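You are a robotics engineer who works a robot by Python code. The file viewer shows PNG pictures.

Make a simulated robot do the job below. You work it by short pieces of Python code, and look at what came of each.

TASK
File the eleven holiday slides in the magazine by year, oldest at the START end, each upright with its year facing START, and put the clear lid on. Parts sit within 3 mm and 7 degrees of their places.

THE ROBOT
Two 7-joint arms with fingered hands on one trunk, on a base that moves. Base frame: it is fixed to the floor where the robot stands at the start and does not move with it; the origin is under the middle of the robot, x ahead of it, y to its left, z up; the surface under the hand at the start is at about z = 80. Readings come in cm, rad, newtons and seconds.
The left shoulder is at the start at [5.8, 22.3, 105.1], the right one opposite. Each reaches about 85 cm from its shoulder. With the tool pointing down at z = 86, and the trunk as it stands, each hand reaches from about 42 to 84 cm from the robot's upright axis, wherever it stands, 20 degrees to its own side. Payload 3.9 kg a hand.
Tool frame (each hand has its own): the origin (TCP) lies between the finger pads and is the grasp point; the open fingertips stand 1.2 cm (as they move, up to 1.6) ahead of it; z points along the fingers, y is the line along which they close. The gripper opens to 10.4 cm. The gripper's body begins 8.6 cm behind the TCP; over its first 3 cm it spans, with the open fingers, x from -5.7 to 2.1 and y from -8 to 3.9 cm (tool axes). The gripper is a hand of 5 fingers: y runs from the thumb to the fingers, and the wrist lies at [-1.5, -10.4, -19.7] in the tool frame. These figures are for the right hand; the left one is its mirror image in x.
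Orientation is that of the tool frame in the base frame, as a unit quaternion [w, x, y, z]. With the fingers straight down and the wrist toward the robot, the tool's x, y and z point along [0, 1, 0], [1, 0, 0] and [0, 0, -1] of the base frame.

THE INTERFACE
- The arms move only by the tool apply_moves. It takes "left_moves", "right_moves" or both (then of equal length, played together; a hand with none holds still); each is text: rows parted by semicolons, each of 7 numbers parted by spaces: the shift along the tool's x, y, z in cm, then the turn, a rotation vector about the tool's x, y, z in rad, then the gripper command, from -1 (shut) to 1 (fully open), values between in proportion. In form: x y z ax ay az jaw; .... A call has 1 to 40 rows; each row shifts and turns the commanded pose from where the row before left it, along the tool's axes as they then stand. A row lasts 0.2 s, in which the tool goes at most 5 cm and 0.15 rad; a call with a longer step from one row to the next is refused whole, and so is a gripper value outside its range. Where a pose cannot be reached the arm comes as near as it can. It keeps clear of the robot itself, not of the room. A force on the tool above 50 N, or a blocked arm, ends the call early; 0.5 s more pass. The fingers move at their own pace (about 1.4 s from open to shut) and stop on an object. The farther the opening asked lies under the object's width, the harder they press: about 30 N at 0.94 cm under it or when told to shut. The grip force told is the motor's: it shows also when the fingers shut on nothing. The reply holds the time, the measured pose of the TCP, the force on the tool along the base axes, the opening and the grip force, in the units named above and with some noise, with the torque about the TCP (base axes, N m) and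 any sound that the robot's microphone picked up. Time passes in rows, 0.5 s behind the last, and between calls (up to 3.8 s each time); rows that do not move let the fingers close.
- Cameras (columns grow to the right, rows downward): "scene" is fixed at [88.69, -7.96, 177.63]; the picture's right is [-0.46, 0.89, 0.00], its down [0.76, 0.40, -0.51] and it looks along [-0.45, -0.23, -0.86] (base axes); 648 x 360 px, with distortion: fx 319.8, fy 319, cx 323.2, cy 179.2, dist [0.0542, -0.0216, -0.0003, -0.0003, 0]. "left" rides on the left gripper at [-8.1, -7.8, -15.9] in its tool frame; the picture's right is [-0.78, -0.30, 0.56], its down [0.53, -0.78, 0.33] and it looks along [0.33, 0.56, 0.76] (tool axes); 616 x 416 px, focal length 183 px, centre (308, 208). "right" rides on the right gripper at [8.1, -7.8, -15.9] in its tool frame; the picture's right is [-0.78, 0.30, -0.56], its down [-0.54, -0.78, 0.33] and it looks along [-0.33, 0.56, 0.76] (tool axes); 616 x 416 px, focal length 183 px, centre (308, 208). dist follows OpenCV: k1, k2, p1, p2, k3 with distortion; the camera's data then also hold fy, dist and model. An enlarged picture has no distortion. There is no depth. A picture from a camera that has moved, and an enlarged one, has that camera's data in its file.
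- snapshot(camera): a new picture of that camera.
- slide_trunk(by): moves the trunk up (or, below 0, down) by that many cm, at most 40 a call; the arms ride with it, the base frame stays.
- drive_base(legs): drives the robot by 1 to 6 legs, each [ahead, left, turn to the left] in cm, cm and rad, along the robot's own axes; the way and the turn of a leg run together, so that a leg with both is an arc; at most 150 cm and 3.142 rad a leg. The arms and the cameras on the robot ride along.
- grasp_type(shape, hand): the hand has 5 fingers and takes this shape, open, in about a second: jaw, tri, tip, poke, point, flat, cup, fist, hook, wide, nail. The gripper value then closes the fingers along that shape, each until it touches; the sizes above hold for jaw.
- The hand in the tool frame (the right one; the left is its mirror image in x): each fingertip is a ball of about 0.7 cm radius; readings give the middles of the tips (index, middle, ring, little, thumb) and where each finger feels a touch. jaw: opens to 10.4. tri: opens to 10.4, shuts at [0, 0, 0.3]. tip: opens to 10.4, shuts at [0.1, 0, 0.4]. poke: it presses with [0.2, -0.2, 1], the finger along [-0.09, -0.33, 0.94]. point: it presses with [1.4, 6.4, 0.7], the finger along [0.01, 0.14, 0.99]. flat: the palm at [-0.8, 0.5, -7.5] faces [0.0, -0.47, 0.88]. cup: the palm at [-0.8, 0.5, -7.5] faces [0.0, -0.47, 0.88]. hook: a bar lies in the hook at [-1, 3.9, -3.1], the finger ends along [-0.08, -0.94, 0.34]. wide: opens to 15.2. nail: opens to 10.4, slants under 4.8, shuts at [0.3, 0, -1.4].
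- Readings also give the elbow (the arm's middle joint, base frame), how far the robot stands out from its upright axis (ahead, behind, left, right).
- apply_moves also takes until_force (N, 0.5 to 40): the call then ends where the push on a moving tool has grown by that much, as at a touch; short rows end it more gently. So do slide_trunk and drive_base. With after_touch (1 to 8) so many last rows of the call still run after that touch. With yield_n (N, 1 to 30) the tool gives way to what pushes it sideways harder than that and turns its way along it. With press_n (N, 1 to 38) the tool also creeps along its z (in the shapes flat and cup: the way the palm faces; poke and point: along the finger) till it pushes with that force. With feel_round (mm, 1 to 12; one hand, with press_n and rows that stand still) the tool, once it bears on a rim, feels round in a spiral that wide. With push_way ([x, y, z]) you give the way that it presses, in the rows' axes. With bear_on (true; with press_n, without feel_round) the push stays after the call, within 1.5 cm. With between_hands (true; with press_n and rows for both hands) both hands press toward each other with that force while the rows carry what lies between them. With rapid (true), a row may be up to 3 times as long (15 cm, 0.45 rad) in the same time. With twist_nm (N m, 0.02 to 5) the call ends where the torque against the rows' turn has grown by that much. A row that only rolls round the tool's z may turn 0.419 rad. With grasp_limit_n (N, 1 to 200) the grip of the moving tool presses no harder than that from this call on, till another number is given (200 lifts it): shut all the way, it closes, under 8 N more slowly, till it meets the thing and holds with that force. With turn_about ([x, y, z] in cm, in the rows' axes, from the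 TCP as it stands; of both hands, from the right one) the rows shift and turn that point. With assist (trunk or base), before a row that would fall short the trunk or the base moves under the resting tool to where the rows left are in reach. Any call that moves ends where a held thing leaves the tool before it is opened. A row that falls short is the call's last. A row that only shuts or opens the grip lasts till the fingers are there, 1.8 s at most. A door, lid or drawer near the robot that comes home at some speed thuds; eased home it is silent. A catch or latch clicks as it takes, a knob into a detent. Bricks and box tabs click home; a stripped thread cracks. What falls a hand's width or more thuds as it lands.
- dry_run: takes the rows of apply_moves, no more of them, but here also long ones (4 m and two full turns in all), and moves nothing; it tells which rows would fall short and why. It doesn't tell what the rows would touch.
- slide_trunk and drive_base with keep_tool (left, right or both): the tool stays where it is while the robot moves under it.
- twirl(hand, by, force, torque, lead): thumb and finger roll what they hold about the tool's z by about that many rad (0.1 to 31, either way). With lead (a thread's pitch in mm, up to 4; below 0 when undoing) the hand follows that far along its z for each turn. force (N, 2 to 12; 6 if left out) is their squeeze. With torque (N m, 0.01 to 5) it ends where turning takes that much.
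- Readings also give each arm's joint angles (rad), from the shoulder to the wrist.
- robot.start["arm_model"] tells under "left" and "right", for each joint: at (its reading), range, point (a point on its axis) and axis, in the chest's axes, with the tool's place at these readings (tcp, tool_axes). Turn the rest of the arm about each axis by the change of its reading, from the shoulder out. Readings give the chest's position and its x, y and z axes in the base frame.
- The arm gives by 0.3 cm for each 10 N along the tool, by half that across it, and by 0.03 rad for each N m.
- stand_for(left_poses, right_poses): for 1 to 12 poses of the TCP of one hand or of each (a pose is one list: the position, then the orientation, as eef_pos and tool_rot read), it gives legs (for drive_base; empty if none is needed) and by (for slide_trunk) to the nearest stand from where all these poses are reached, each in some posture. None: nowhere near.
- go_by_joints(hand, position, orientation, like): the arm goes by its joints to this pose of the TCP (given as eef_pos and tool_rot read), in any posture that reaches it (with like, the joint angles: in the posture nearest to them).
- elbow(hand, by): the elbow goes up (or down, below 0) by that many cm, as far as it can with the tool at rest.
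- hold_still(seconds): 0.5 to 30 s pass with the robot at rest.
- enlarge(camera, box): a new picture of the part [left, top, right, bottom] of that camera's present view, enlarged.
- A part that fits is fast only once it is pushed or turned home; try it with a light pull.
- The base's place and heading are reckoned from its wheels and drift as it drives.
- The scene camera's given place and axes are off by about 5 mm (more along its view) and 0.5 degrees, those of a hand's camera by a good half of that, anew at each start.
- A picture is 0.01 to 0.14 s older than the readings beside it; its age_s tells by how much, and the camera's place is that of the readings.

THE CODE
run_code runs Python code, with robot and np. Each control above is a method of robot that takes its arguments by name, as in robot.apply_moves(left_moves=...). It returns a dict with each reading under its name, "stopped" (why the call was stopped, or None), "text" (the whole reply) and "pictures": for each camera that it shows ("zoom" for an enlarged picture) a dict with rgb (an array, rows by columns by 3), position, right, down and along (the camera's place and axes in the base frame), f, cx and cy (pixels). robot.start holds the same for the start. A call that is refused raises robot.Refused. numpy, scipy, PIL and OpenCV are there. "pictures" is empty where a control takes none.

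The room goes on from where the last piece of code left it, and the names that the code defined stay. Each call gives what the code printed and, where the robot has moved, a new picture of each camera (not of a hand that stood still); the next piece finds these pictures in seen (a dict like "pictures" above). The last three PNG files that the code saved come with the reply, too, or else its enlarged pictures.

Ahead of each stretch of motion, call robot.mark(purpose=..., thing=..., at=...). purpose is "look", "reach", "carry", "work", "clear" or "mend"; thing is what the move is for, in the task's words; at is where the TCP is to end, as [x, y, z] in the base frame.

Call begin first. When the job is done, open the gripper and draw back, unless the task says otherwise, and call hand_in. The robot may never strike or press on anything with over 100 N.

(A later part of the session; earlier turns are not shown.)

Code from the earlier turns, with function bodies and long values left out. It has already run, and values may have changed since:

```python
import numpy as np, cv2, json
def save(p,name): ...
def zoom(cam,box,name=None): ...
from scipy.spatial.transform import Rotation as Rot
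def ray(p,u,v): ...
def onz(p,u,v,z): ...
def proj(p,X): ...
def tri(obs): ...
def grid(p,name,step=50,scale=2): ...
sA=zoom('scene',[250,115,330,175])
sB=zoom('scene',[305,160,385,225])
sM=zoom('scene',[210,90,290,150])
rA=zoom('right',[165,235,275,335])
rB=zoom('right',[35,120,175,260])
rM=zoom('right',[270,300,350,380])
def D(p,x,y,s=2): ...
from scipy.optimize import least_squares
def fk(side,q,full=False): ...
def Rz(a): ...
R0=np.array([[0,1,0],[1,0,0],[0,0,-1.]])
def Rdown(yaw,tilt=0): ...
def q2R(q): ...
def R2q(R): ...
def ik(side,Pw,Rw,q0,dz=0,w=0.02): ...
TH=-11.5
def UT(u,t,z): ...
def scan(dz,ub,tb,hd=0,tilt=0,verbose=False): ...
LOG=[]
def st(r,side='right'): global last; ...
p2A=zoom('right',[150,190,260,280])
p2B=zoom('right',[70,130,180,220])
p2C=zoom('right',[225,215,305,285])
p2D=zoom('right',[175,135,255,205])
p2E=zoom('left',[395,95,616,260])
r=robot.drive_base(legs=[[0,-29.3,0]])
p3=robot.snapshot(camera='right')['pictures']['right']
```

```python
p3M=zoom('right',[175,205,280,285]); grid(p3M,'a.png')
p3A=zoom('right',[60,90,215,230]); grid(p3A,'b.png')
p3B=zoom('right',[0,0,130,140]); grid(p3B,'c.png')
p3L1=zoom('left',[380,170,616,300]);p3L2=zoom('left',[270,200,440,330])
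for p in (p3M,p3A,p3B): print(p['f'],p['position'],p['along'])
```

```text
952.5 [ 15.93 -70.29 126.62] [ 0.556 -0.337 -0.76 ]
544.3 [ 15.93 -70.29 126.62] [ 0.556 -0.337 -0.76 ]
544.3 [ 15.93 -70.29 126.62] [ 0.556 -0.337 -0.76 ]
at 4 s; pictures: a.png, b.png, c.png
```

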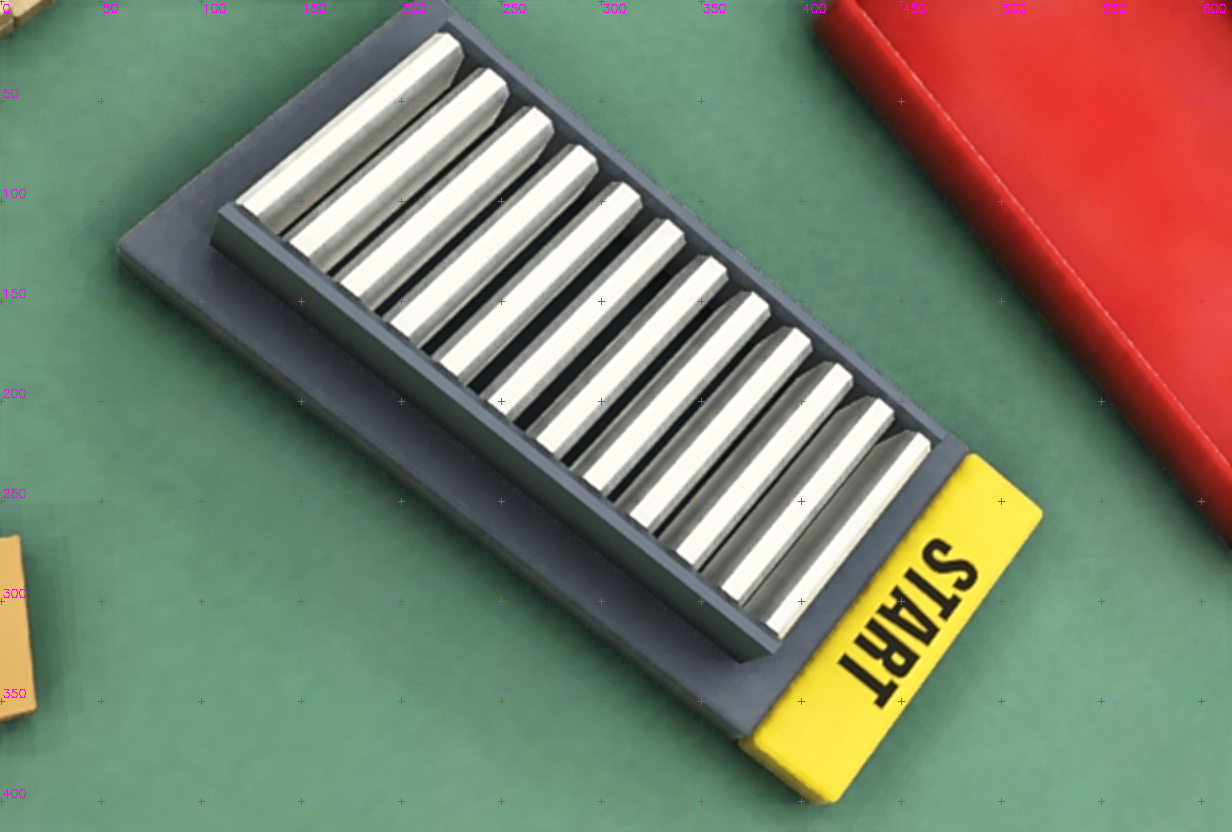

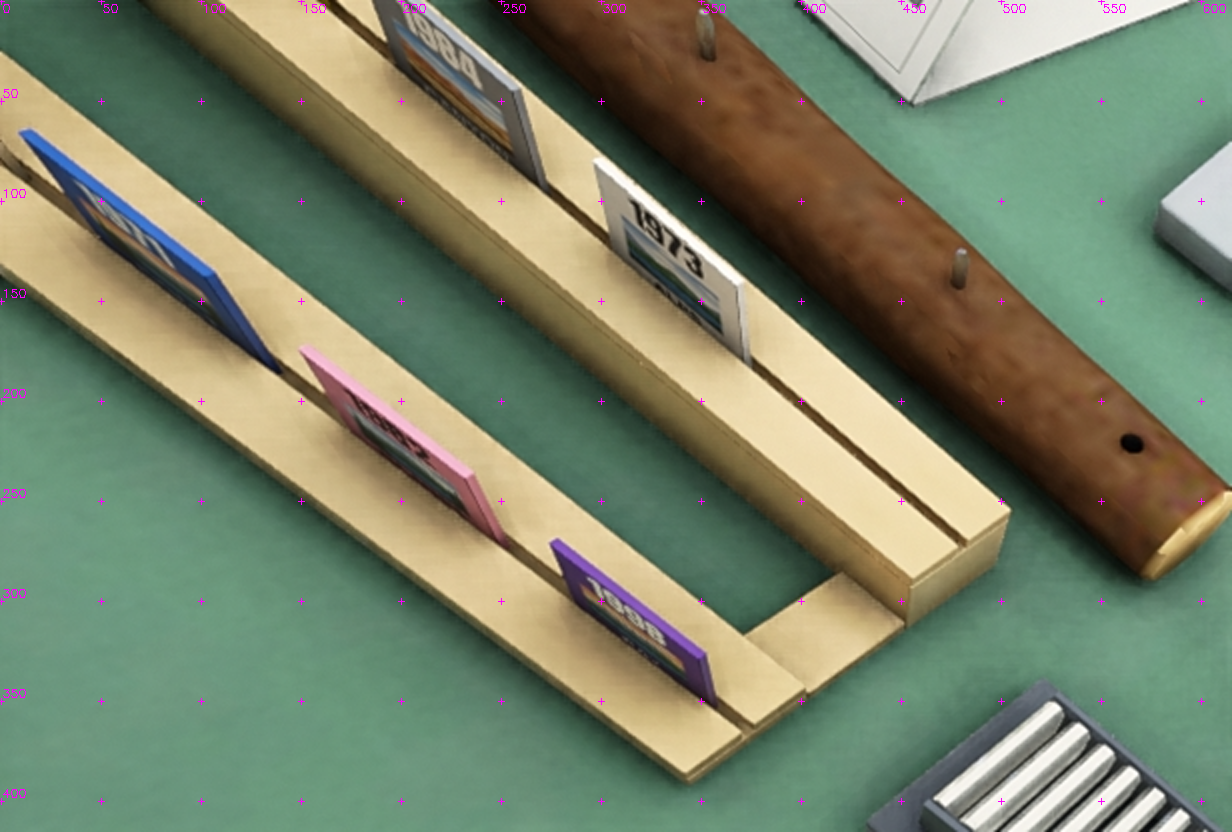

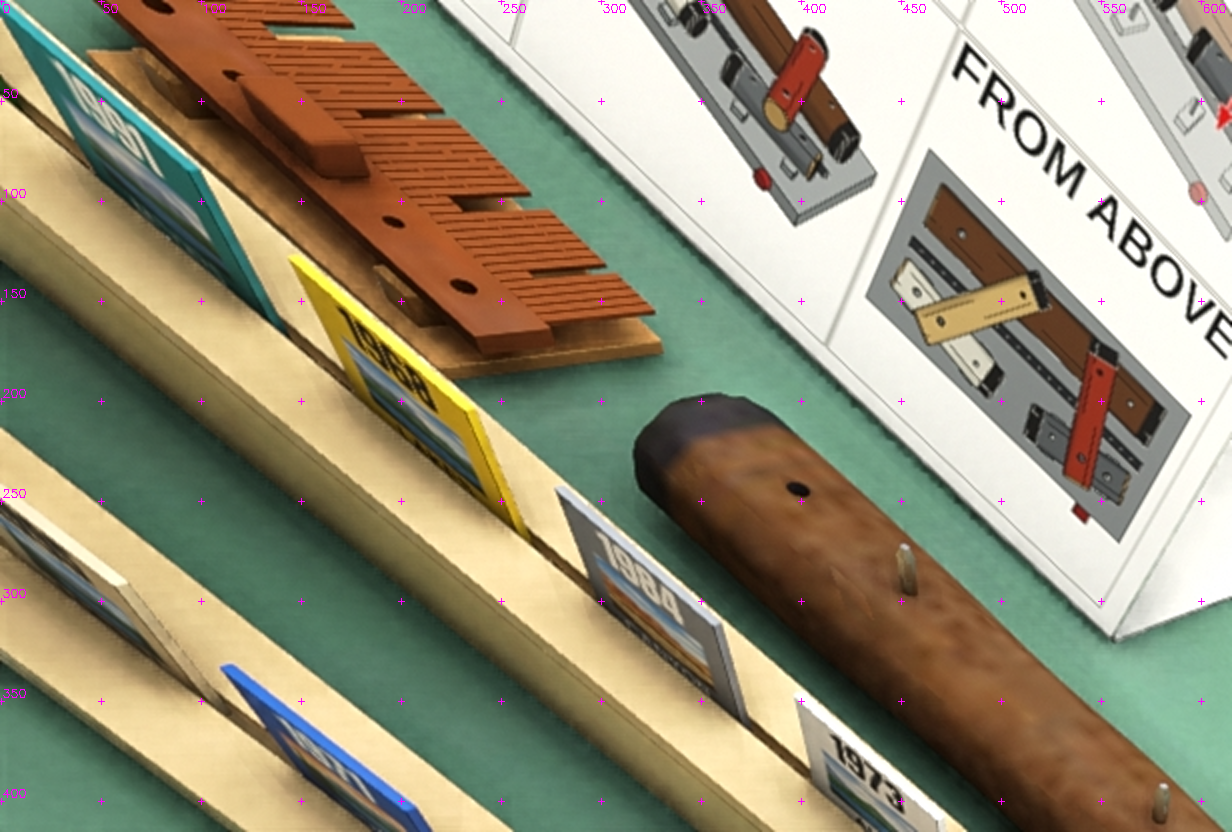

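```python
# observations: name -> list of (view, pic, x, y) in display px
OB=[]
def add(view,p,**kw):
    for n,(x,y) in kw.items(): OB.append((n,view,)+D(p,x,y))
add('S',sA,purple0=(485,131),purple1=(603,208),pink0=(668,252),pink1=(792,334),blue0=(859,380),blue1=(988,464),cream0=(1059,512),cream1=(1192,600),white0=(461,365),white1=(588,450),grey0=(658,503),grey1=(790,594),rf=(423,238),rb=(213,345),rb2=(315,256))
add('S',sB,yellow0=(243,98),yellow1=(369,182),teal0=(442,237),teal1=(574,327),green0=(652,381),green1=(790,477),orange0=(613,102),orange1=(742,188),red0=(815,237),red1=(949,326),rf3=(1006,369))
add('S',sM,mNS=(480,168),mNE=(775,368),mFS=(352,268),mFE=(644,474),yN=(451,153),yF=(274,291))
add('R1',rA,blue1=(267,189),blue0=(456,329),pink1=(553,399),pink0=(727,526),purple1=(819,590),purple0=(974,706),white1=(843,79),white0=(995,206),rf=(1001,631),rb=(1214,350),rb2=(1133,490),rf0=(905,799))
add('R1',rB,red1=(280,262),red0=(468,395),orange1=(567,470),orange0=(735,591),cream1=(820,654),cream0=(972,764),green1=(618,48),green0=(781,178),teal1=(864,249),teal0=(1008,366),yellow1=(1083,429),yellow0=(1213,536),rf3=(205,347))
add('R1',rM,mNS=(820,660),mNE=(388,336),mFS=(908,395),yN=(833,757),yF=(945,400))
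add('R2',p2A,blue1=(697,181),blue0=(866,325),pink1=(955,398),pink0=(1112,531),cream0=(598,100))
add('R2',p2B,red0=(728,145),orange1=(843,242),orange0=(1047,411),cream1=(1152,499),rf3=(379,84))
add('R2',p2C,purple1=(648,470),purple0=(834,629),rb=(1099,273),rb2=(1008,423),rf=(843,596),rf0=(735,773),mFE=(1189,577))
add('R2',p2D,yellow1=(645,238),yellow0=(859,436),grey1=(969,535),grey0=(1165,717),teal0=(526,130))
add('R3',p3A,blue1=(25,131),blue0=(209,272),pink1=(304,348),pink0=(467,475),purple1=(555,541),purple0=(703,655),white1=(598,160),white0=(741,283),grey0=(515,87),rb=(1011,510),rb2=(911,582),rf=(806,690),rf0=(688,776))
add('R3',p3B,yellow1=(294,257),yellow0=(472,405),grey1=(560,488),teal0=(194,167),cream0=(123,583))
add('R3',p3M,mNS=(777,648),mNE=(225,207),mFS=(938,444),mFE=(449,24),yN=(832,803),yF=(1043,514))
add('L2',p2E,green1=(178,427),green0=(370,351),teal1=(486,302),teal0=(742,199),yellow1=(898,134),red1=(313,724),red0=(529,668),orange1=(666,634),orange0=(959,558),cream1=(1143,511))
def adj(p,dp,dr):
    # dp,dr in camera axes
    C=np.stack([p['right'],p['down'],p['along']],1)
    U,_,Vt=np.linalg.svd(C);C=U@Vt
    C2=C@Rot.from_rotvec(dr).as_matrix()
    q=dict(p);q['position']=np.array(p['position'])+C@dp;q['right'],q['down'],q['along']=C2.T
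    return q
def wadj(p,v):
    R=Rot.from_rotvec(v[3:]).as_matrix();q=dict(p);q['position']=np.array(p['position'])+v[:3]
    for k in('right','down','along'): q[k]=R@p[k]
    return q
FR=['purple','pink','blue','cream','orange','red'];BK=['white','grey','yellow','teal','green']
def bundle(OB,vs,extra=None,verbose=True):
    names=sorted(set(o[0] for o in OB));views=sorted(set(o[1] for o in OB)-{'S'})
    X0=[]
    for n in names:
        oo=[o[2:] for o in OB if o[0]==n]
        X0.append(tri(oo)[0] if len(oo)>1 else onz(*oo[0],83))
    x0=np.r_[np.ravel(X0),np.zeros(18+6*len(views))];N=3*len(names)
    def unpack(x):
        return dict(zip(names,x[:N].reshape(-1,3))),dict(zip('SRL',x[N:N+18].reshape(3,6))),dict(zip(views,x[N+18:].reshape(-1,6)))
    def f(x):
        X,cam,V=unpack(x);res=[];cache={}
        for n,v,p,u,w in OB:
            if id(p) not in cache:
                q=adj(p,cam[v[0]][:3],cam[v[0]][3:])
                if v!='S': q=wadj(q,V[v])
                cache[id(p)]=q
            res+=list((proj(cache[id(p)],X[n])[0]-[u,w])/1.0)
        res+=list(cam['S']/[.4,.4,.7,.007,.007,.007])+list(cam['R']/[.2,.2,.3,.004,.004,.004])+list(cam['L']/[.2,.2,.3,.004,.004,.004])
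        for v in views:
            s=vs.get(v,(.07,.07,.002,.002));res+=list(V[v]/[s[0],s[0],s[1],s[2],s[2],s[3]])
        for row in (FR,BK):
            z=np.array([X[k+e][2] for k in row for e in '01']);res+=list((z-z.mean())/.03)
        Ls=np.array([np.linalg.norm(X[k+'1']-X[k+'0']) for k in FR+BK]);res+=list((Ls-Ls.mean())/.03)
        z=np.array([X[k][2] for k in('mNS','mNE','mFS','mFE')]);res+=list((z-z.mean())/.03)
        if extra: res+=extra(X)
        return np.array(res)
    s=least_squares(f,x0,loss='soft_l1',f_scale=1.5,x_scale='jac',max_nfev=30)
    X,cam,V=unpack(s.x)
    if verbose:
        r=s.fun[:2*len(OB)].reshape(-1,2);print('rms',np.sqrt((r**2).mean()),[(OB[i][:2],r[i].round(1)) for i in np.where(np.abs(r).max(1)>2.5)[0]])
        for k in cam: print(k,cam[k][:3],np.degrees(cam[k][3:]))
        for k in V: print(k,V[k][:3],np.degrees(V[k][3:]))
    return X,cam,V
VS={'R1':(.5,.07,.002,.008),'R2':(.4,.07,.002,.006),'L2':(.4,.07,.002,.006)}
X,CAM,VV=bundle(OB,VS)
def report(X):
    for k in FR+BK:
        A,B=X[k+'0'],X[k+'1'];m=(A+B)/2
        print(k,m,'ut',Rz(-TH)@m,'len %.2f'%np.linalg.norm(A-B),'ang %.1f'%np.degrees(np.arctan2(*(B-A)[[1,0]])))
    for k in X:
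        if k[:-1] not in FR+BK: print(k,X[k],Rz(-TH)@X[k])
report(X)
```

```text
rms 0.5173439962844613 []
S [ 0.128 -0.009 -0.47 ] [0.218 0.103 0.387]
R [-0.    -0.001  0.179] [-0.118  0.244 -0.106]
L [ 0.007  0.018 -0.106] [ 0.017  0.04  -0.033]
L2 [-0.172 -0.045  0.003] [-0.014 -0.001  0.005]
R1 [-0.229 -0.209 -0.017] [-0.006  0.004 -0.064]
R2 [-0.214 -0.144 -0.006] [-0.037  0.043 -0.055]
R3 [0.016 0.005 0.016] [-0.02  -0.043 -0.003]
purple [ 27.946 -56.554  85.709] ut [ 38.66  -49.848  85.709] len 4.95 ang 77.8
pink [ 29.489 -49.045  85.704] ut [ 38.675 -42.181  85.704] len 4.95 ang 78.0
blue [ 31.065 -41.576  85.709] ut [ 38.731 -34.548  85.709] len 4.95 ang 78.0
cream [ 32.623 -34.095  85.704] ut [ 38.766 -26.906  85.704] len 4.95 ang 78.5
orange [ 34.169 -26.634  85.709] ut [ 38.793 -19.287  85.709] len 4.95 ang 78.3
red [ 35.745 -19.134  85.707] ut [ 38.842 -11.624  85.707] len 4.94 ang 78.4
white [ 37.871 -50.801  88.962] ut [ 47.239 -42.231  88.962] len 4.95 ang 78.4
grey [ 39.445 -43.311  88.96 ] ut [ 47.288 -34.578  88.96 ] len 4.95 ang 78.1
yellow [ 40.996 -35.839  88.965] ut [ 47.318 -26.947  88.965] len 4.95 ang 78.4
teal [ 42.547 -28.372  88.965] ut [ 47.349 -19.32   88.965] len 4.95 ang 78.1
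green [ 44.097 -20.882  88.966] ut [ 47.375 -11.671  88.966] len 4.94 ang 78.4
mFE [ 32.461 -67.564  84.132] [ 45.28  -59.736  84.132]
mFS [ 29.474 -81.018  84.116] [ 45.034 -73.515  84.116]
mNE [ 26.95  -66.35   84.142] [ 39.637 -59.645  84.142]
mNS [ 24.043 -79.817  84.124] [ 39.473 -73.422  84.124]
rb [ 37.695 -62.474  84.731] [ 49.393 -53.705  84.731]
rb2 [ 33.379 -61.583  84.654] [ 44.986 -53.692  84.654]
rf [ 29.288 -60.757  81.442] [ 40.813 -53.698  81.442]
rf0 [ 25.044 -59.928  81.392] [ 36.489 -53.732  81.392]
rf3 [ 34.389 -14.947  81.442] [36.679 -7.791 81.442]
yF [ 29.891 -84.795  81.484] [ 46.196 -77.133  81.484]
yN [ 22.163 -83.057  81.547] [ 38.277 -76.971  81.547]
at 4 s; pictures: none, as the robot has not moved
```

```python
def cor(p,side='R',view=None):
    q=adj(p,CAM[side][:3],CAM[side][3:])
    return wadj(q,VV[view]) if view else q
def rect(p,O,ex,ey,w,h,ppc=60):
    # picture of plane O+a*ex+b*ey, a in[0,w], b in[0,h]
    a,b=np.meshgrid((np.arange(int(w*ppc))+.5)/ppc,(np.arange(int(h*ppc))+.5)/ppc)
    P=np.array(O)+a[...,None]*np.array(ex)+b[...,None]*np.array(ey)
    uv=proj(p,P.reshape(-1,3)).reshape(*a.shape,2).astype(np.float32)
    return cv2.remap(np.ascontiguousarray(p['rgb']),uv[...,0],uv[...,1],cv2.INTER_CUBIC)
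eu=UT(1,0,0);et=UT(0,1,0);ez=np.array([0,0,1.])
def topview(p,u1,t1,w,h,z,ppc=60):
    im=rect(p,UT(u1,t1,z),-et,-eu,w,h,ppc).copy()
    for t in range(int(np.ceil(t1-w)),int(np.floor(t1))+1):
        x=int((t1-t)*ppc);cv2.line(im,(x,0),(x,10),(255,0,255),1);cv2.putText(im,str(t),(x-12,24),0,.4,(255,0,255),1)
    for u in range(int(np.ceil(u1-h)),int(np.floor(u1))+1):
        y=int((u1-u)*ppc);cv2.line(im,(0,y),(10,y),(255,0,255),1);cv2.putText(im,str(u),(12,y+4),0,.4,(255,0,255),1)
    return im
im=topview(cor(p3M,'R','R3'),47.5,-57.5,21,10,84.12);save(im,'a.png')
im2=topview(cor(sM,'S'),47.5,-57.5,21,10,84.12);save(im2,'b.png')
im3=topview(cor(p3M,'R','R3'),47.5,-57.5,21,10,81.5);save(im3,'c.png')
```

```text
at 4 s; pictures: a.png, b.png, c.png
```

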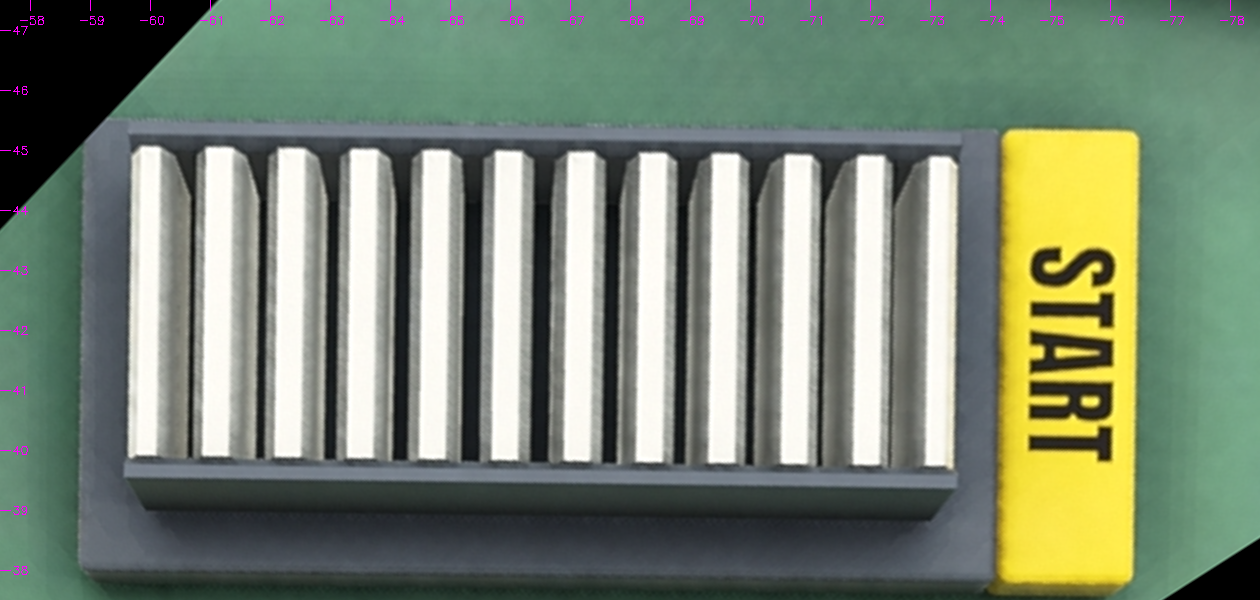

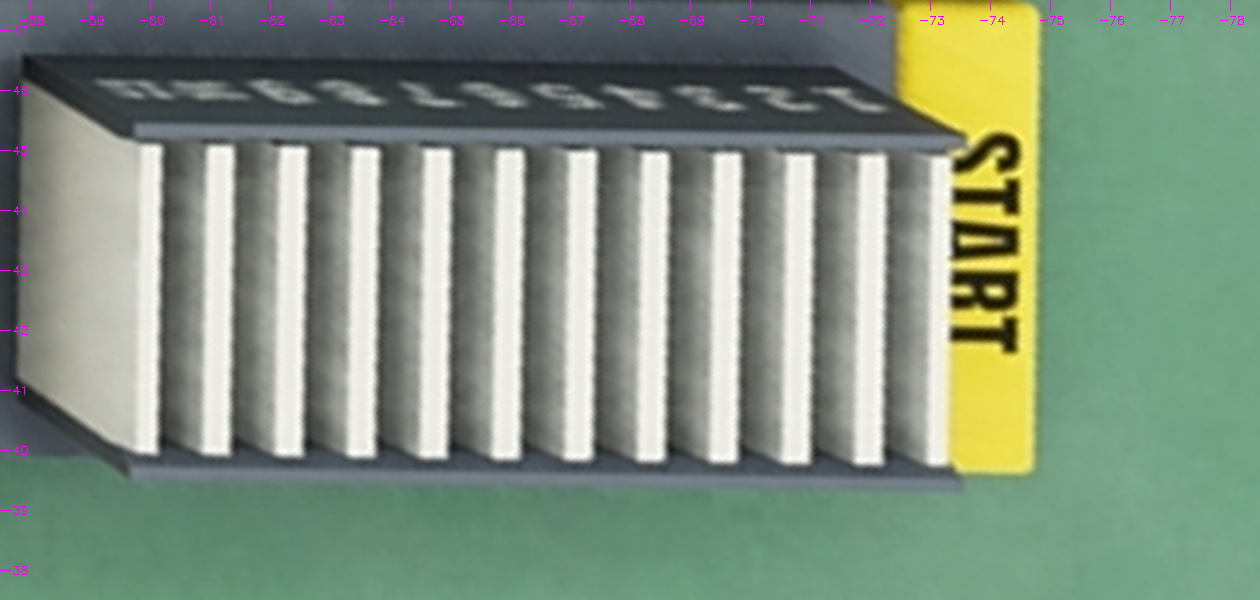

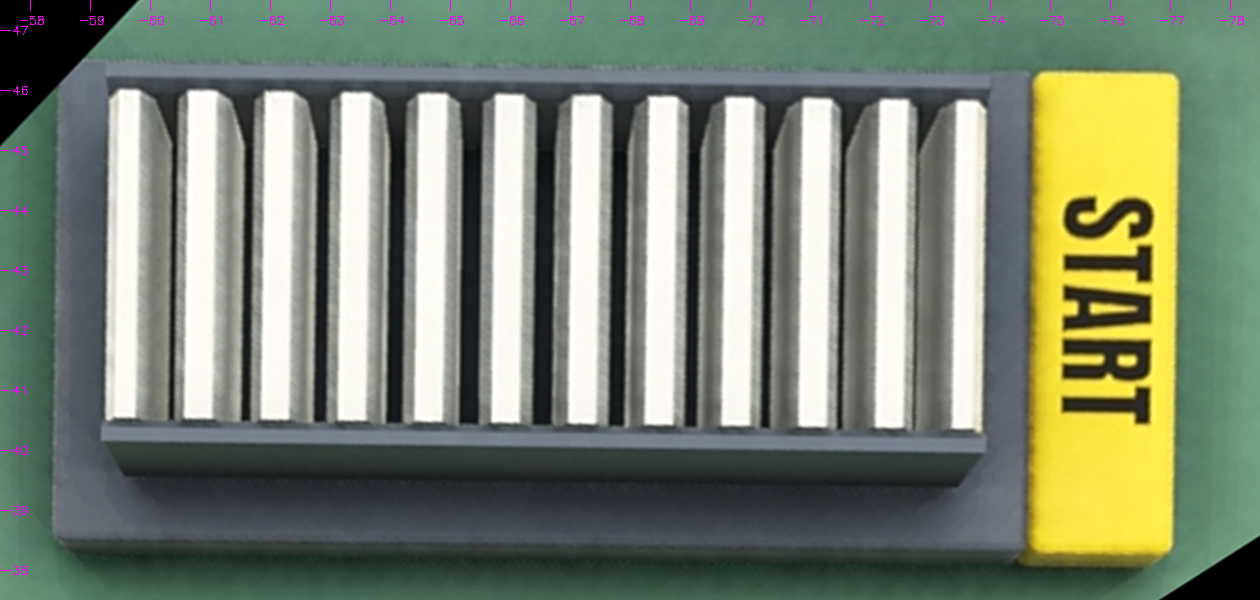

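```python
from scipy.spatial.transform import Slerp
def pose(side='right',r=None):
    r=r or last
    return np.array(r[side+'_eef_pos'],float),q2R(r[side+'_tool_rot'])
def mkpath(P0,R0_,wps,g0,vmax=4.0,wmax=0.12,acc=0.3,rad=4.0,n=None):
    """wps: list of (P,R,g). Returns list of (P,R,g) per row: corners rounded, speed eased."""
    Ps=[np.array(P0)]+[np.array(w[0],float) for w in wps];Rs=[R0_]+[w[1] for w in wps];gs=[g0]+[w[2] for w in wps]
    V=np.array([np.r_[P,Rot.from_matrix(R@Rs[0].T).as_rotvec(),g] for P,R,g in zip(Ps,Rs,gs)])
    pts=[V[0]]
    for i in range(1,len(V)-1):
        l0=np.linalg.norm(V[i,:3]-V[i-1,:3])+1e-6;l1=np.linalg.norm(V[i+1,:3]-V[i,:3])+1e-6
        ri=wps[i-1][3] if len(wps[i-1])>3 else (rad,rad)
        a=V[i]+(V[i-1]-V[i])*min(ri[0]/l0,.5 if i>1 else .9);b=V[i]+(V[i+1]-V[i])*min(ri[1]/l1,.5 if i<len(V)-2 else .9)
        for s in np.linspace(0,1,25): pts.append((1-s)**2*a+2*s*(1-s)*V[i]+s*s*b)
    pts.append(V[-1]);pts=np.array(pts)
    d=np.diff(pts,axis=0);c=np.maximum(np.maximum(np.linalg.norm(d[:,:3],axis=1)/vmax,np.linalg.norm(d[:,3:6],axis=1)/wmax),1e-9)
    S=np.r_[0,np.cumsum(c)];L=S[-1]
    def prof(N):
        k=np.arange(N);return np.minimum(1,np.minimum((k+.7)*acc,(N-k-.3)*acc))
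    N=1
    while prof(N).sum()<L: N+=1
    if n: N=max(N,n)
    s=np.cumsum(prof(N));s=s/s[-1]*L
    out=np.stack([np.interp(s,S,pts[:,j]) for j in range(7)],1)
    return [(o[:3],Rot.from_rotvec(o[3:6]).as_matrix()@Rs[0],o[6]) for o in out]
def torows(P0,R0_,path):
    rows=[];P,R=P0,R0_
    for P1,R1,g in path:
        rows.append(' '.join('%.4f'%v for v in np.r_[R.T@(P1-P),Rot.from_matrix(R.T@R1).as_rotvec(),np.clip(g,-1,1)]));P,R=P1,R1
    return '; '.join(rows)
def G(w): return w/10.4*2-1
robot.mark(purpose='reach',thing='holiday slide 1968',at=[41,-35.8,94])
r=robot.slide_trunk(by=14,keep_tool='both');print(r['text']);st(r)
r=robot.grasp_type(shape='tri',hand='right');st(r);print(r['right_fingertips'])
```

```text
clock: 6.8
left_eef_pos: [38.64, -34.78, 100.71]
left_tool_rot: [0.0, 0.707, 0.707, 0.002]
left_wrist_force: [-0.2, -0.6, 0.4]
left_torque: [-0.04, -0.02, -0.03]
left_gripper_width: 10.35
left_grasp_force: 0.0
left_shape: jaw
left_fingertips: [[-0.63, 5.77, 0.3], [1.12, 5.92, 0.44], [2.87, 6.02, 0.09], [4.21, 5.62, -1.84], [-0.11, -5.84, 0.13]]
left_joint angles: [1.386, 0.141, -1.309, 1.595, 0.733, -1.66, 1.3]
left_elbow: [22.42, -4.46, 113.2]
right_eef_pos: [23.72, -78.41, 110.5]
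right_tool_rot: [0.001, 0.709, 0.706, 0.002]
right_wrist_force: [-0.3, 0.1, 0.3]
right_torque: [-0.01, 0.01, -0.02]
right_gripper_width: 10.36
right_grasp_force: 0.0
right_shape: jaw
right_fingertips: [[0.61, 5.78, 0.37], [-1.1, 5.85, 0.42], [-2.85, 5.95, -0.01], [-4.32, 5.75, -1.94], [-0.05, -5.91, 0.17]]
right_joint angles: [0.236, 1.119, 0.574, 1.962, 1.222, -1.817, 0.129]
right_elbow: [-5.21, -81.55, 107.09]
trunk travel left (down, up): [-31.5, 7.6]
robot x, y, heading: [-11.36, -29.02, 0.0]
stands out: [57.5, 36.7, 31.0, 59.1]
chest position: [-14.9, -29.52, 119.78]
chest axes: [[0.9999, -0.0015, -0.0134], [0.0016, 1.0, 0.0021], [0.0134, -0.0021, 0.9999]]
t 6.8 stopped None eef_pos=[ 23.72 -78.41 110.5 ] wrist_force=[-0.3  0.1  0.3] torque=[-0.01  0.01 -0.02] gripper_width=10.36 grasp_force=0.0 ypr [-0.24 -0.24  0.08]
t 7.7 stopped None eef_pos=[ 23.59 -78.53 110.63] wrist_force=[ 0.1 -0.2  0.4] torque=[-0.01 -0.01 -0.01] gripper_width=10.19 grasp_force=0.1 ypr [-0.24  0.    0.  ]
[[0.87, 5.77, 0.3], [-0.91, 5.92, 0.41], [-2.49, -0.64, -5.18], [-3.71, -0.93, -5.68], [-0.05, -5.91, 0.17]]
at 8 s; pictures: scene
```

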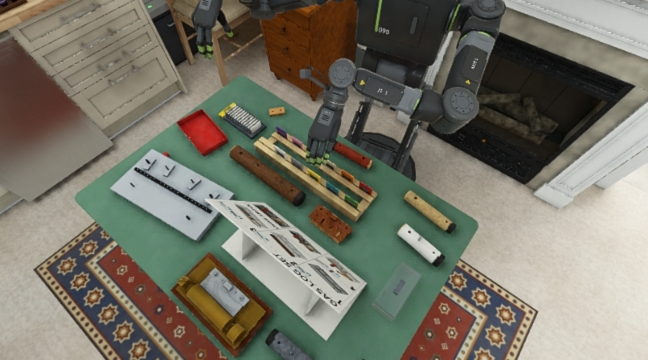

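```python
CP=np.array(last['chest position']);CA=np.array(last['chest axes']).T
P,O=fk('right',last['right_joint angles']);print(CP+CA@P,last['right_eef_pos'])
def line(P0,R0_,wps):
    return torows(P0,R0_,wps)
Pr,Rr=pose('right');Pl,Rl=pose('left')
Lpark=np.array([21,8,104.]);RLpark=Rdown(0)
w=[(UT(38.7,-49.8,86),Rdown(TH),-.4),(UT(42.4,-60.5,89),Rdown(TH+90),-1),(UT(42.4,-72.6,88),Rdown(TH+90),-1),(UT(42.4,-72.6,95),Rdown(TH+90),-1),(UT(47.4,-11.7,95),Rdown(TH),-1),(UT(47.4,-11.7,88),Rdown(TH),-1),(UT(38.8,-11.6,85),Rdown(TH),-1)]
d=robot.dry_run(right_moves=line(Pr,Rr,w),left_moves=line(Pl,Rl,[(Lpark,RLpark,1)]*len(w)));print(d['text'])
q=np.array(last['right_joint angles'])
for P,R,g in w:
    q,e,m=ik('right',P,R,q);print(q.round(2),'%.2f %.2f'%(e,m))
```

```text
[ 24.539 -78.278 110.297] [23.59, -78.53, 110.63]
every row is in reach
left fingertips at the last pose, as now bent (base frame): [[27.0, 7.4, 103.7], [27.1, 9.1, 103.6], [27.2, 10.8, 104.0], [26.9, 12.3, 105.9], [15.3, 8.0, 103.8]]
right fingertips at the last pose, as now bent (base frame): [[41.9, -19.2, 84.7], [41.6, -21.0, 84.6], [34.8, -21.2, 90.2], [34.4, -22.4, 90.7], [30.2, -17.7, 84.8]]
[ 0.32  0.98 -0.61  2.25  0.41 -1.43  1.08] 0.00 0.27
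[ 0.68  1.22 -0.73  1.53  1.91 -1.3  -1.29] 0.00 0.71
[ 0.62  1.28 -0.66  1.2   2.01 -1.46 -1.63] 0.00 0.54
[ 0.89  1.38 -0.86  1.27  2.09 -1.53 -1.55] 0.00 0.48
[ 1.52 -0.04 -1.63  1.23  0.87 -1.45  1.54] 0.00 0.36
[ 1.32 -0.05 -1.56  1.16  0.66 -1.42  1.5 ] 0.00 0.35
[ 1.26 -0.04 -1.65  1.42  0.6  -1.55  1.73] 0.00 0.36
at 8 s; pictures: scene
```

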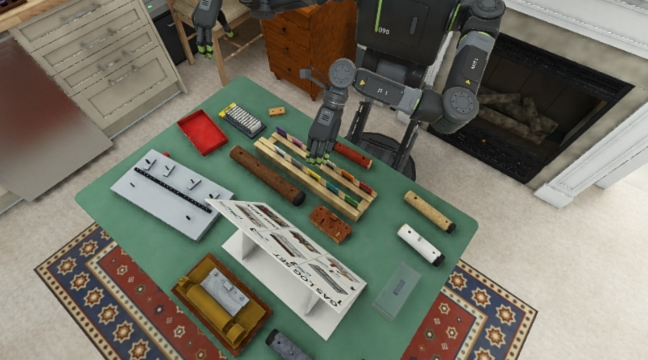

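```python
YR=-11.7
SL={k:(X[k+'0']+X[k+'1'])/2 for k in FR+BK}
Pr,Rr=pose('right');Pl,Rl=pose('left')
tgt=SL['purple']+[0,0,3.0]
pr=mkpath(Pr,Rr,[(tgt+[0,0,6],Rdown(YR),G(2.6)),(tgt,Rdown(YR),G(2.6))],1,vmax=3.5,rad=12)
pl=mkpath(Pl,Rl,[(Lpark,RLpark,1)],1,vmax=4.2)
n=max(len(pr),len(pl))
pr=mkpath(Pr,Rr,[(tgt+[0,0,6],Rdown(YR),G(2.6)),(tgt,Rdown(YR),G(2.6))],1,vmax=3.5,rad=12,n=n)
pl=mkpath(Pl,Rl,[(Lpark,RLpark,1)],1,vmax=4.2,n=n)
print(n)
robot.mark(purpose='reach',thing='holiday slide 1998',at=[float(v) for v in tgt])
r=robot.apply_moves(right_moves=torows(Pr,Rr,pr),left_moves=torows(Pl,Rl,pl));st(r);st(r,'left');print(tgt,r['right_fingertips'],r['right_joint angles'])
p4=zoom('right',[255,195,365,295]);grid(p4,'a.png')
s4=zoom('scene',[245,100,325,160]);grid(s4,'b.png')
```

```text
14
t 11.8 stopped None eef_pos=[ 28.21 -56.46  88.86] wrist_force=[-0.5  0.3 -0.4] torque=[-0.01  0.01  0.  ] gripper_width=2.51 grasp_force=0.1 ypr [-11.61   0.     0.  ]
t 11.8 stopped None eef_pos=[ 21.42   8.02 104.05] wrist_force=[ 0.4 -0.3 -0.1] torque=[-0.02  0.   -0.01] gripper_width=10.35 grasp_force=0.1 ypr [ 0.   -0.32  0.  ]
[ 27.946 -56.554  88.709] [[0.85, 2.02, 0.45], [-0.88, 1.95, 0.37], [-2.43, -0.71, -5.47], [-3.63, -0.86, -6.11], [0.02, -2.13, 0.17]] [0.262, 0.805, -0.391, 2.234, 0.405, -1.571, 0.876]
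at 12 s; pictures: scene, right, left, a.png, b.png
```

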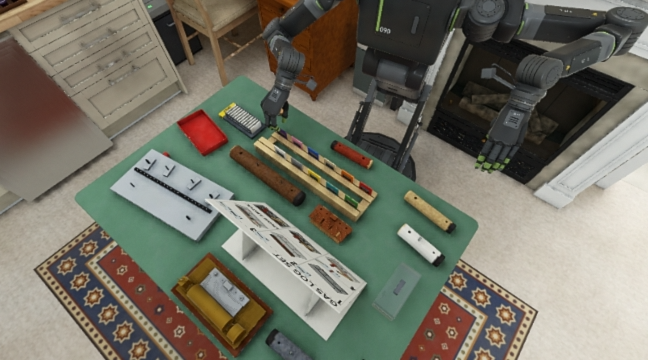

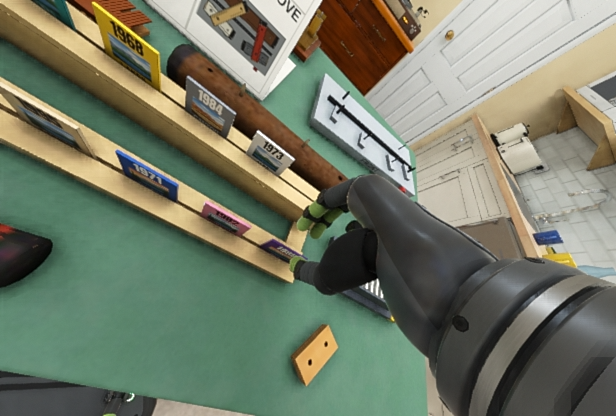

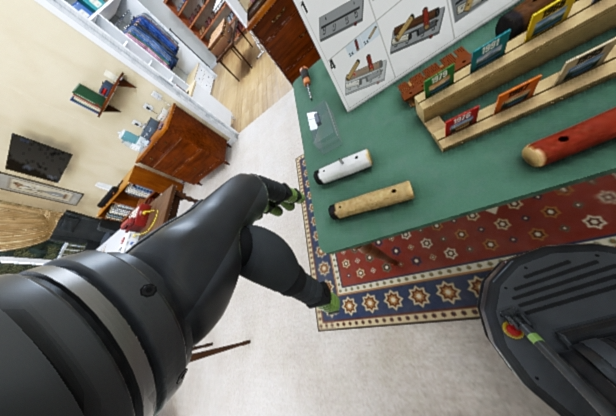

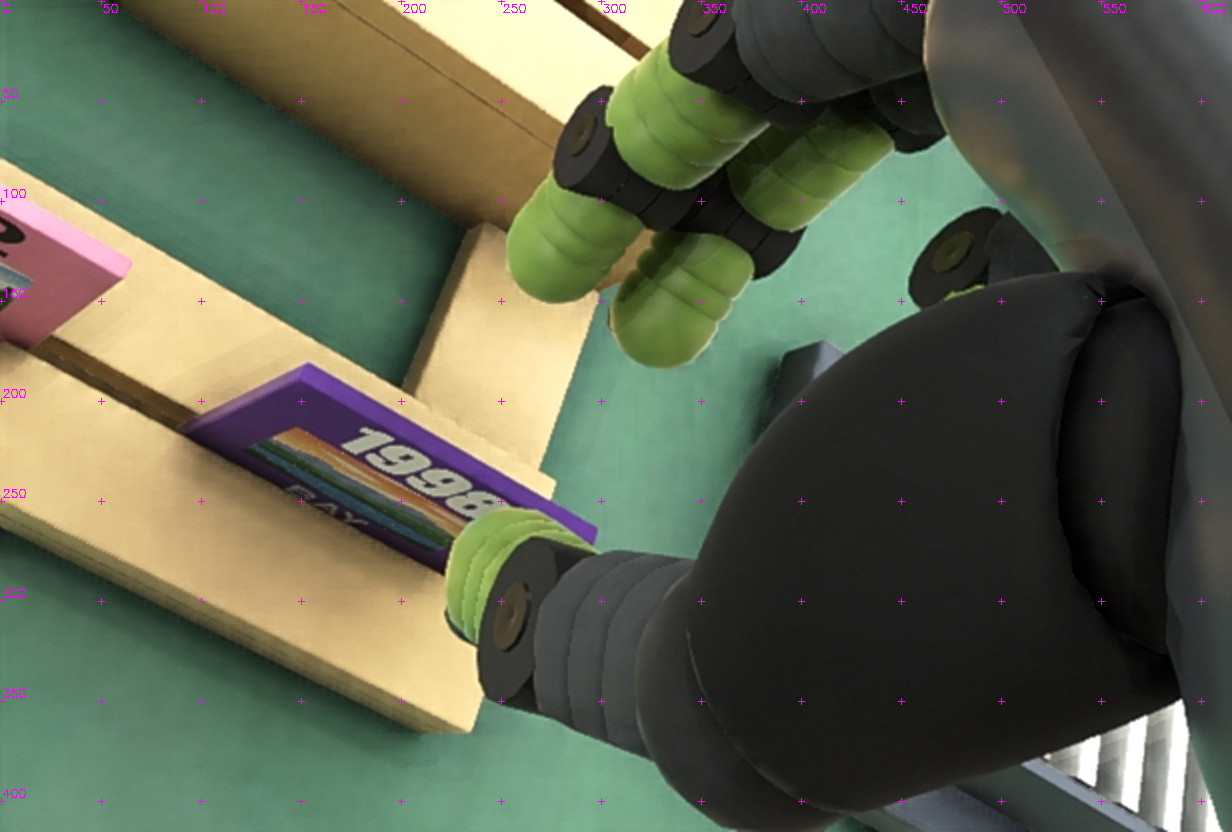

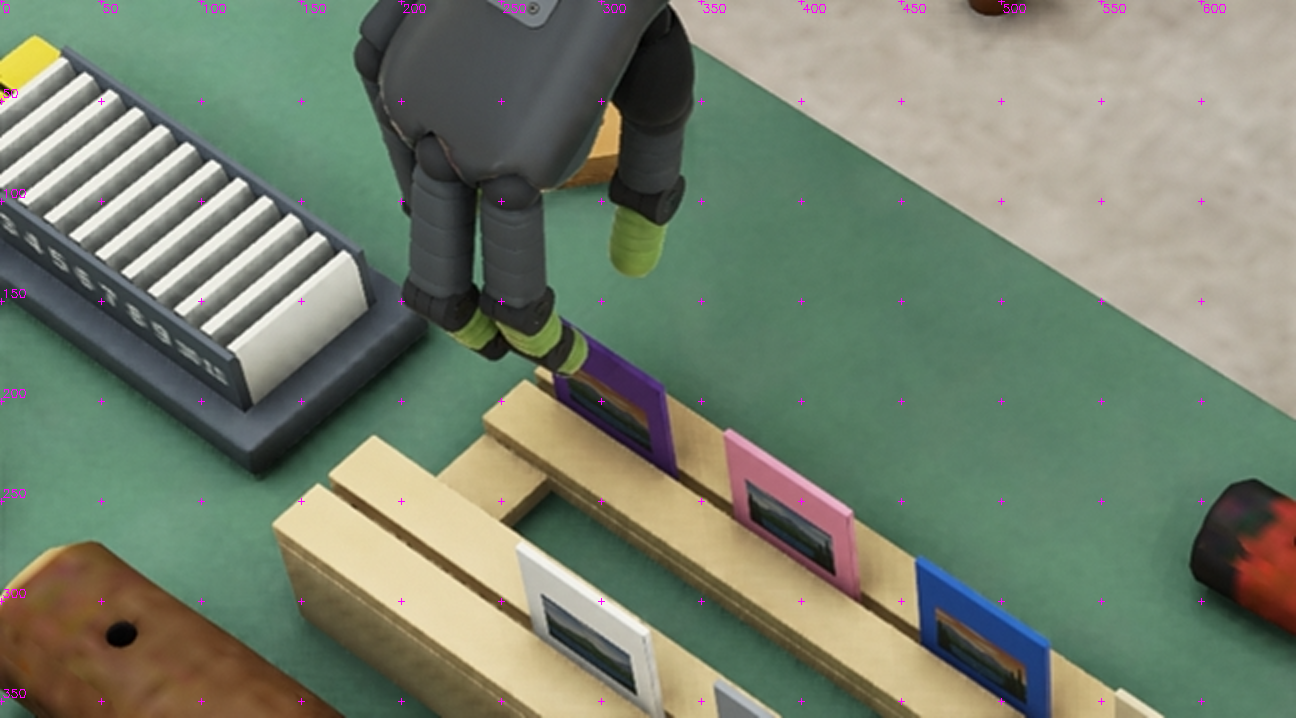

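```python
p4A=zoom('right',[180,70,320,240]);grid(p4A,'a.png')
p4B=zoom('right',[0,0,200,210]);grid(p4B,'b.png')
print(p4['position'],last['right_eef_pos'],p4['age_s'])
```

```text
[ 22.33 -46.99 104.62] [28.21, -56.46, 88.86] 0.093
at 12 s; pictures: a.png, b.png
```

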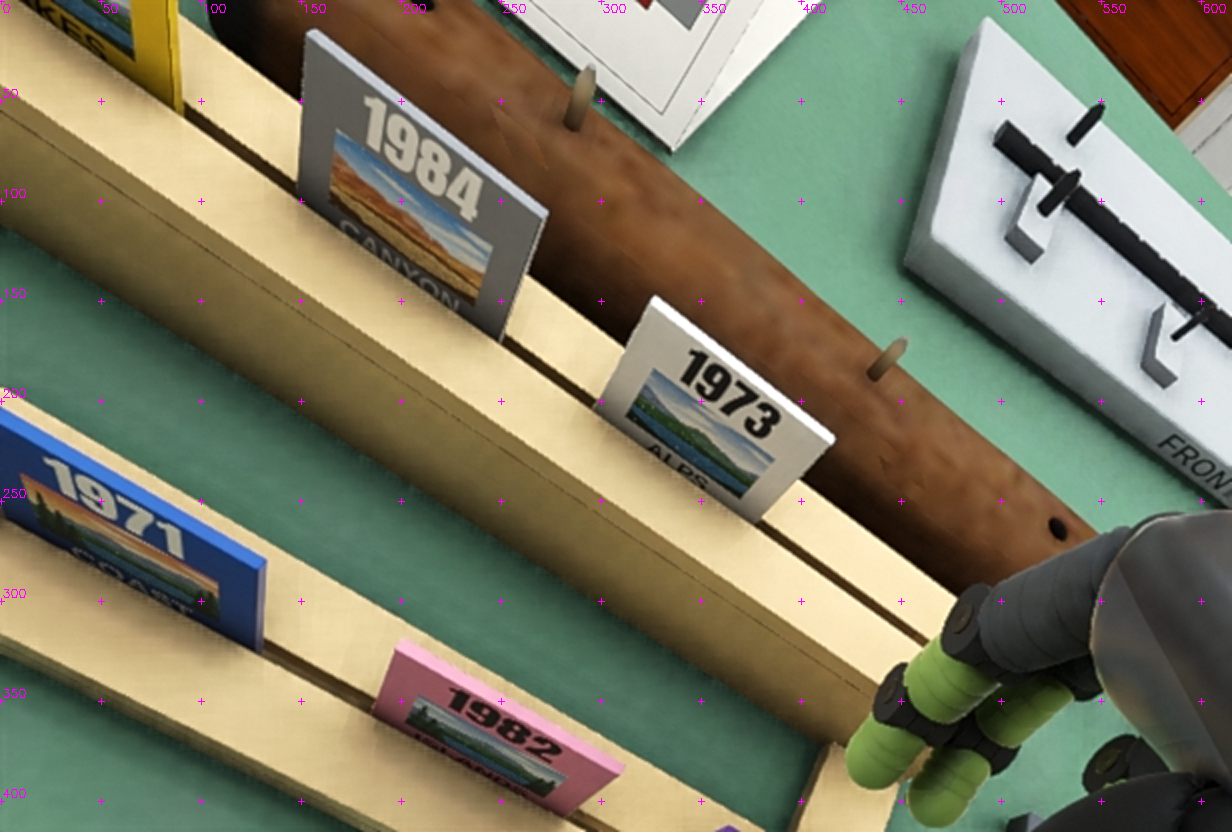

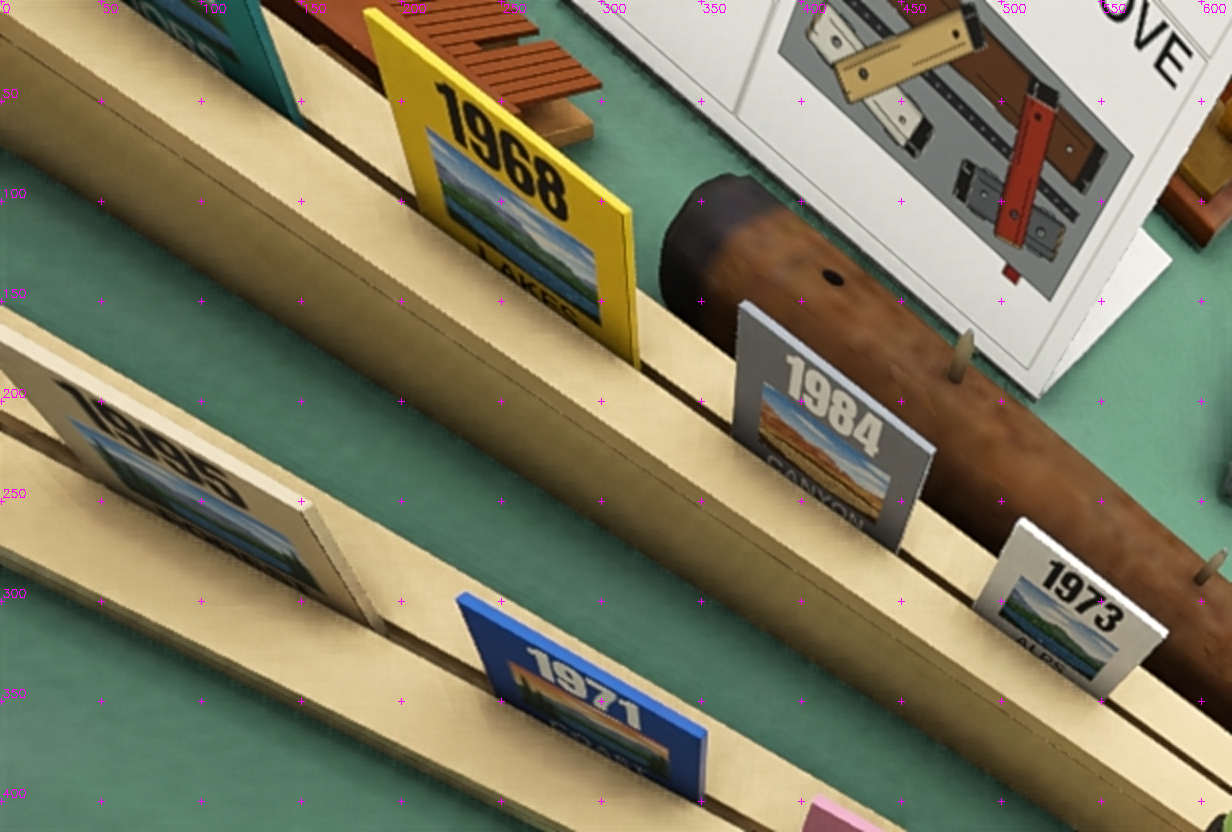

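```python
add('R4',p4,purple1=(307,368),purple0=(595,534),pink0=(129,265),rf0=(470,729),rf=(556,484))
add('R4',p4A,grey1=(311,33),grey0=(545,214),white1=(652,299),white0=(833,441),pink1=(399,643),pink0=(622,769),blue0=(262,564))
add('R4',p4B,yellow1=(369,11),yellow0=(628,211),cream0=(306,505),blue1=(463,596))
X,CAM,VV=bundle(OB,VS);report(X)
P,R=pose()
tips=np.array(last['right_fingertips'])
print(proj(cor(p4),P+tips@R.T)*2+.5)
print(proj(p4,P+tips@R.T)*2+.5, 0.7*p4['f']/20*2)
```

```text
rms 0.5266476665211163 []
S [ 0.097 -0.045 -0.364] [0.209 0.089 0.36 ]
R [ 0.001 -0.009  0.211] [-0.095  0.296 -0.04 ]
L [ 0.011 -0.    -0.114] [ 0.019  0.045 -0.046]
L2 [-0.124 -0.101  0.004] [-0.016 -0.002  0.021]
R1 [-0.223 -0.231 -0.   ] [-0.009  0.009  0.012]
R2 [-0.187 -0.175 -0.001] [-0.033  0.049  0.022]
R3 [0.033 0.019 0.021] [-0.011 -0.056  0.063]
R4 [-0.017 -0.009 -0.027] [-0.006 -0.01  -0.1  ]
purple [ 28.028 -56.559  85.789] ut [ 38.741 -49.835  85.789] len 4.94 ang 77.9
pink [ 29.573 -49.063  85.789] ut [ 38.761 -42.182  85.789] len 4.95 ang 78.4
blue [ 31.131 -41.606  85.788] ut [ 38.801 -34.564  85.788] len 4.94 ang 78.1
cream [ 32.686 -34.129  85.787] ut [ 38.834 -26.927  85.787] len 4.94 ang 78.5
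orange [ 34.226 -26.686  85.789] ut [ 38.859 -19.327  85.789] len 4.94 ang 78.3
red [ 35.795 -19.2    85.788] ut [ 38.905 -11.679  85.788] len 4.93 ang 78.4
white [ 37.927 -50.809  89.029] ut [ 47.295 -42.228  89.029] len 4.95 ang 78.3
grey [ 39.493 -43.337  89.026] ut [ 47.34  -34.593  89.026] len 4.94 ang 78.2
yellow [ 41.042 -35.873  89.034] ut [ 47.37  -26.971  89.034] len 4.95 ang 78.6
teal [ 42.589 -28.415  89.035] ut [ 47.399 -19.354  89.035] len 4.94 ang 78.1
green [ 44.132 -20.939  89.036] ut [ 47.42  -11.72   89.036] len 4.93 ang 78.4
mFE [ 32.539 -67.551  84.196] [ 45.353 -59.708  84.196]
mFS [ 29.56  -80.985  84.179] [ 45.112 -73.466  84.179]
mNE [ 27.035 -66.34   84.206] [ 39.718 -59.619  84.206]
mNS [ 24.136 -79.787  84.187] [ 39.559 -73.373  84.187]
rb [ 37.762 -62.465  84.804] [ 49.458 -53.683  84.804]
rb2 [ 33.452 -61.577  84.725] [ 45.057 -53.671  84.725]
rf [ 29.359 -60.761  81.507] [ 40.884 -53.688  81.507]
rf0 [ 25.141 -59.924  81.412] [ 36.584 -53.709  81.412]
rf3 [ 34.444 -15.023  81.531] [36.748 -7.854 81.531]
yF [ 29.979 -84.757  81.551] [ 46.275 -77.078  81.551]
yN [ 22.263 -83.022  81.609] [ 38.368 -76.917  81.609]
[[ 551.609  240.889]
 [ 654.467  309.047]
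 [1048.272  478.823]
 [1180.653  539.084]
 [ 508.877  565.718]]
[[ 560.024  241.346]
 [ 661.888  308.871]
 [1050.963  475.698]
 [1182.006  535.294]
 [ 518.076  562.198]] 53.339999999999996
at 12 s; pictures: none, as the robot has not moved
```

```python
SL={k:(X[k+'0']+X[k+'1'])/2 for k in FR+BK}
def go(wps,g0,side='right',start=None,extra=None,**kw):
    pk={k:kw.pop(k) for k in('vmax','wmax','acc','rad','n') if k in kw}
    P,R=start or pose(side)
    path=mkpath(P,R,wps,g0,**pk)
    if extra: path=path+[(path[-1][0],path[-1][1],g) for g in extra]
    r=robot.apply_moves(**{side+'_moves':torows(P,R,path)},**kw)
    st(r,side);print('  rows',len(path),'miss',np.array(r[side+'_eef_pos'])-path[-1][0])
    return r
tgt=SL['purple']+[0,0,-.25]
robot.mark(purpose='reach',thing='holiday slide 1998',at=[float(v) for v in tgt])
r=go([(tgt,Rdown(YR),G(1.8))],G(2.6),vmax=1.5,extra=[-1,-1],grasp_limit_n=12)
print(r['text'])
p5=zoom('right',[255,195,345,285]);grid(p5,'a.png')
s5=zoom('scene',[245,100,325,160]);grid(s5,'b.png')
```

```text
t 14.6 stopped None eef_pos=[ 28.06 -56.51  85.45] wrist_force=[1.2 0.7 0.7] torque=[ 0.   -0.02 -0.02] gripper_width=0.0 grasp_force=11.7 ypr [-11.61  -0.07   0.09]
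  rows 7 miss [ 0.032  0.049 -0.089]
clock: 14.6
left_eef_pos: [21.42, 8.01, 104.04]
left_tool_rot: [0.001, 0.707, 0.707, 0.001]
left_wrist_force: [-0.5, -0.4, 0.7]
left_mean force: [-0.02, 0.17, -0.3]
left_torque: [0.0, 0.02, 0.0]
left_gripper_width: 10.35
left_grasp_force: 0.0
left_shape: jaw
left_fingertips: [[-0.63, 5.77, 0.3], [1.12, 5.92, 0.44], [2.87, 6.02, 0.09], [4.21, 5.62, -1.84], [-0.11, -5.84, 0.13]]
left_joint angles: [1.136, 1.772, -1.023, 2.367, 1.297, -1.073, 0.726]
left_elbow: [-13.33, 25.39, 123.05]
right_eef_pos: [28.06, -56.51, 85.45]
right_tool_rot: [0.0, 0.775, 0.632, 0.001]
right_wrist_force: [1.2, 0.7, 0.7]
right_mean force: [0.52, 0.09, 0.26]
right_torque: [0.0, -0.02, -0.02]
right_gripper_width: 0.0
right_grasp_force: 11.7
right_shape: tri
right_fingertips: [[0.9, 0.51, 0.4], [-0.86, 0.48, 0.3], [-2.5, -0.67, -5.89], [-3.61, -0.82, -6.52], [0.02, -0.83, 0.23]]
right_touch: [[0.91, 0.03, 0.41], [-0.88, 0.01, 0.31], -, -, [-0.03, -0.34, 0.19]]
right_joint angles: [0.194, 0.794, -0.412, 2.189, 0.339, -1.477, 0.883]
right_elbow: [-3.63, -74.34, 96.96]
right joints allow a turn about the tool's z of: [0.698, -4.189]
trunk travel left (down, up): [-31.5, 7.6]
robot x, y, heading: [-11.36, -29.03, 0.0]
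stands out: [43.9, 36.7, 61.9, 53.0]
chest position: [-14.97, -29.3, 120.05]
chest axes: [[0.9999, -0.0016, -0.0112], [0.0016, 1.0, -0.0006], [0.0112, 0.0005, 0.9999]]
at 15 s; pictures: scene, right, a.png, b.png
```

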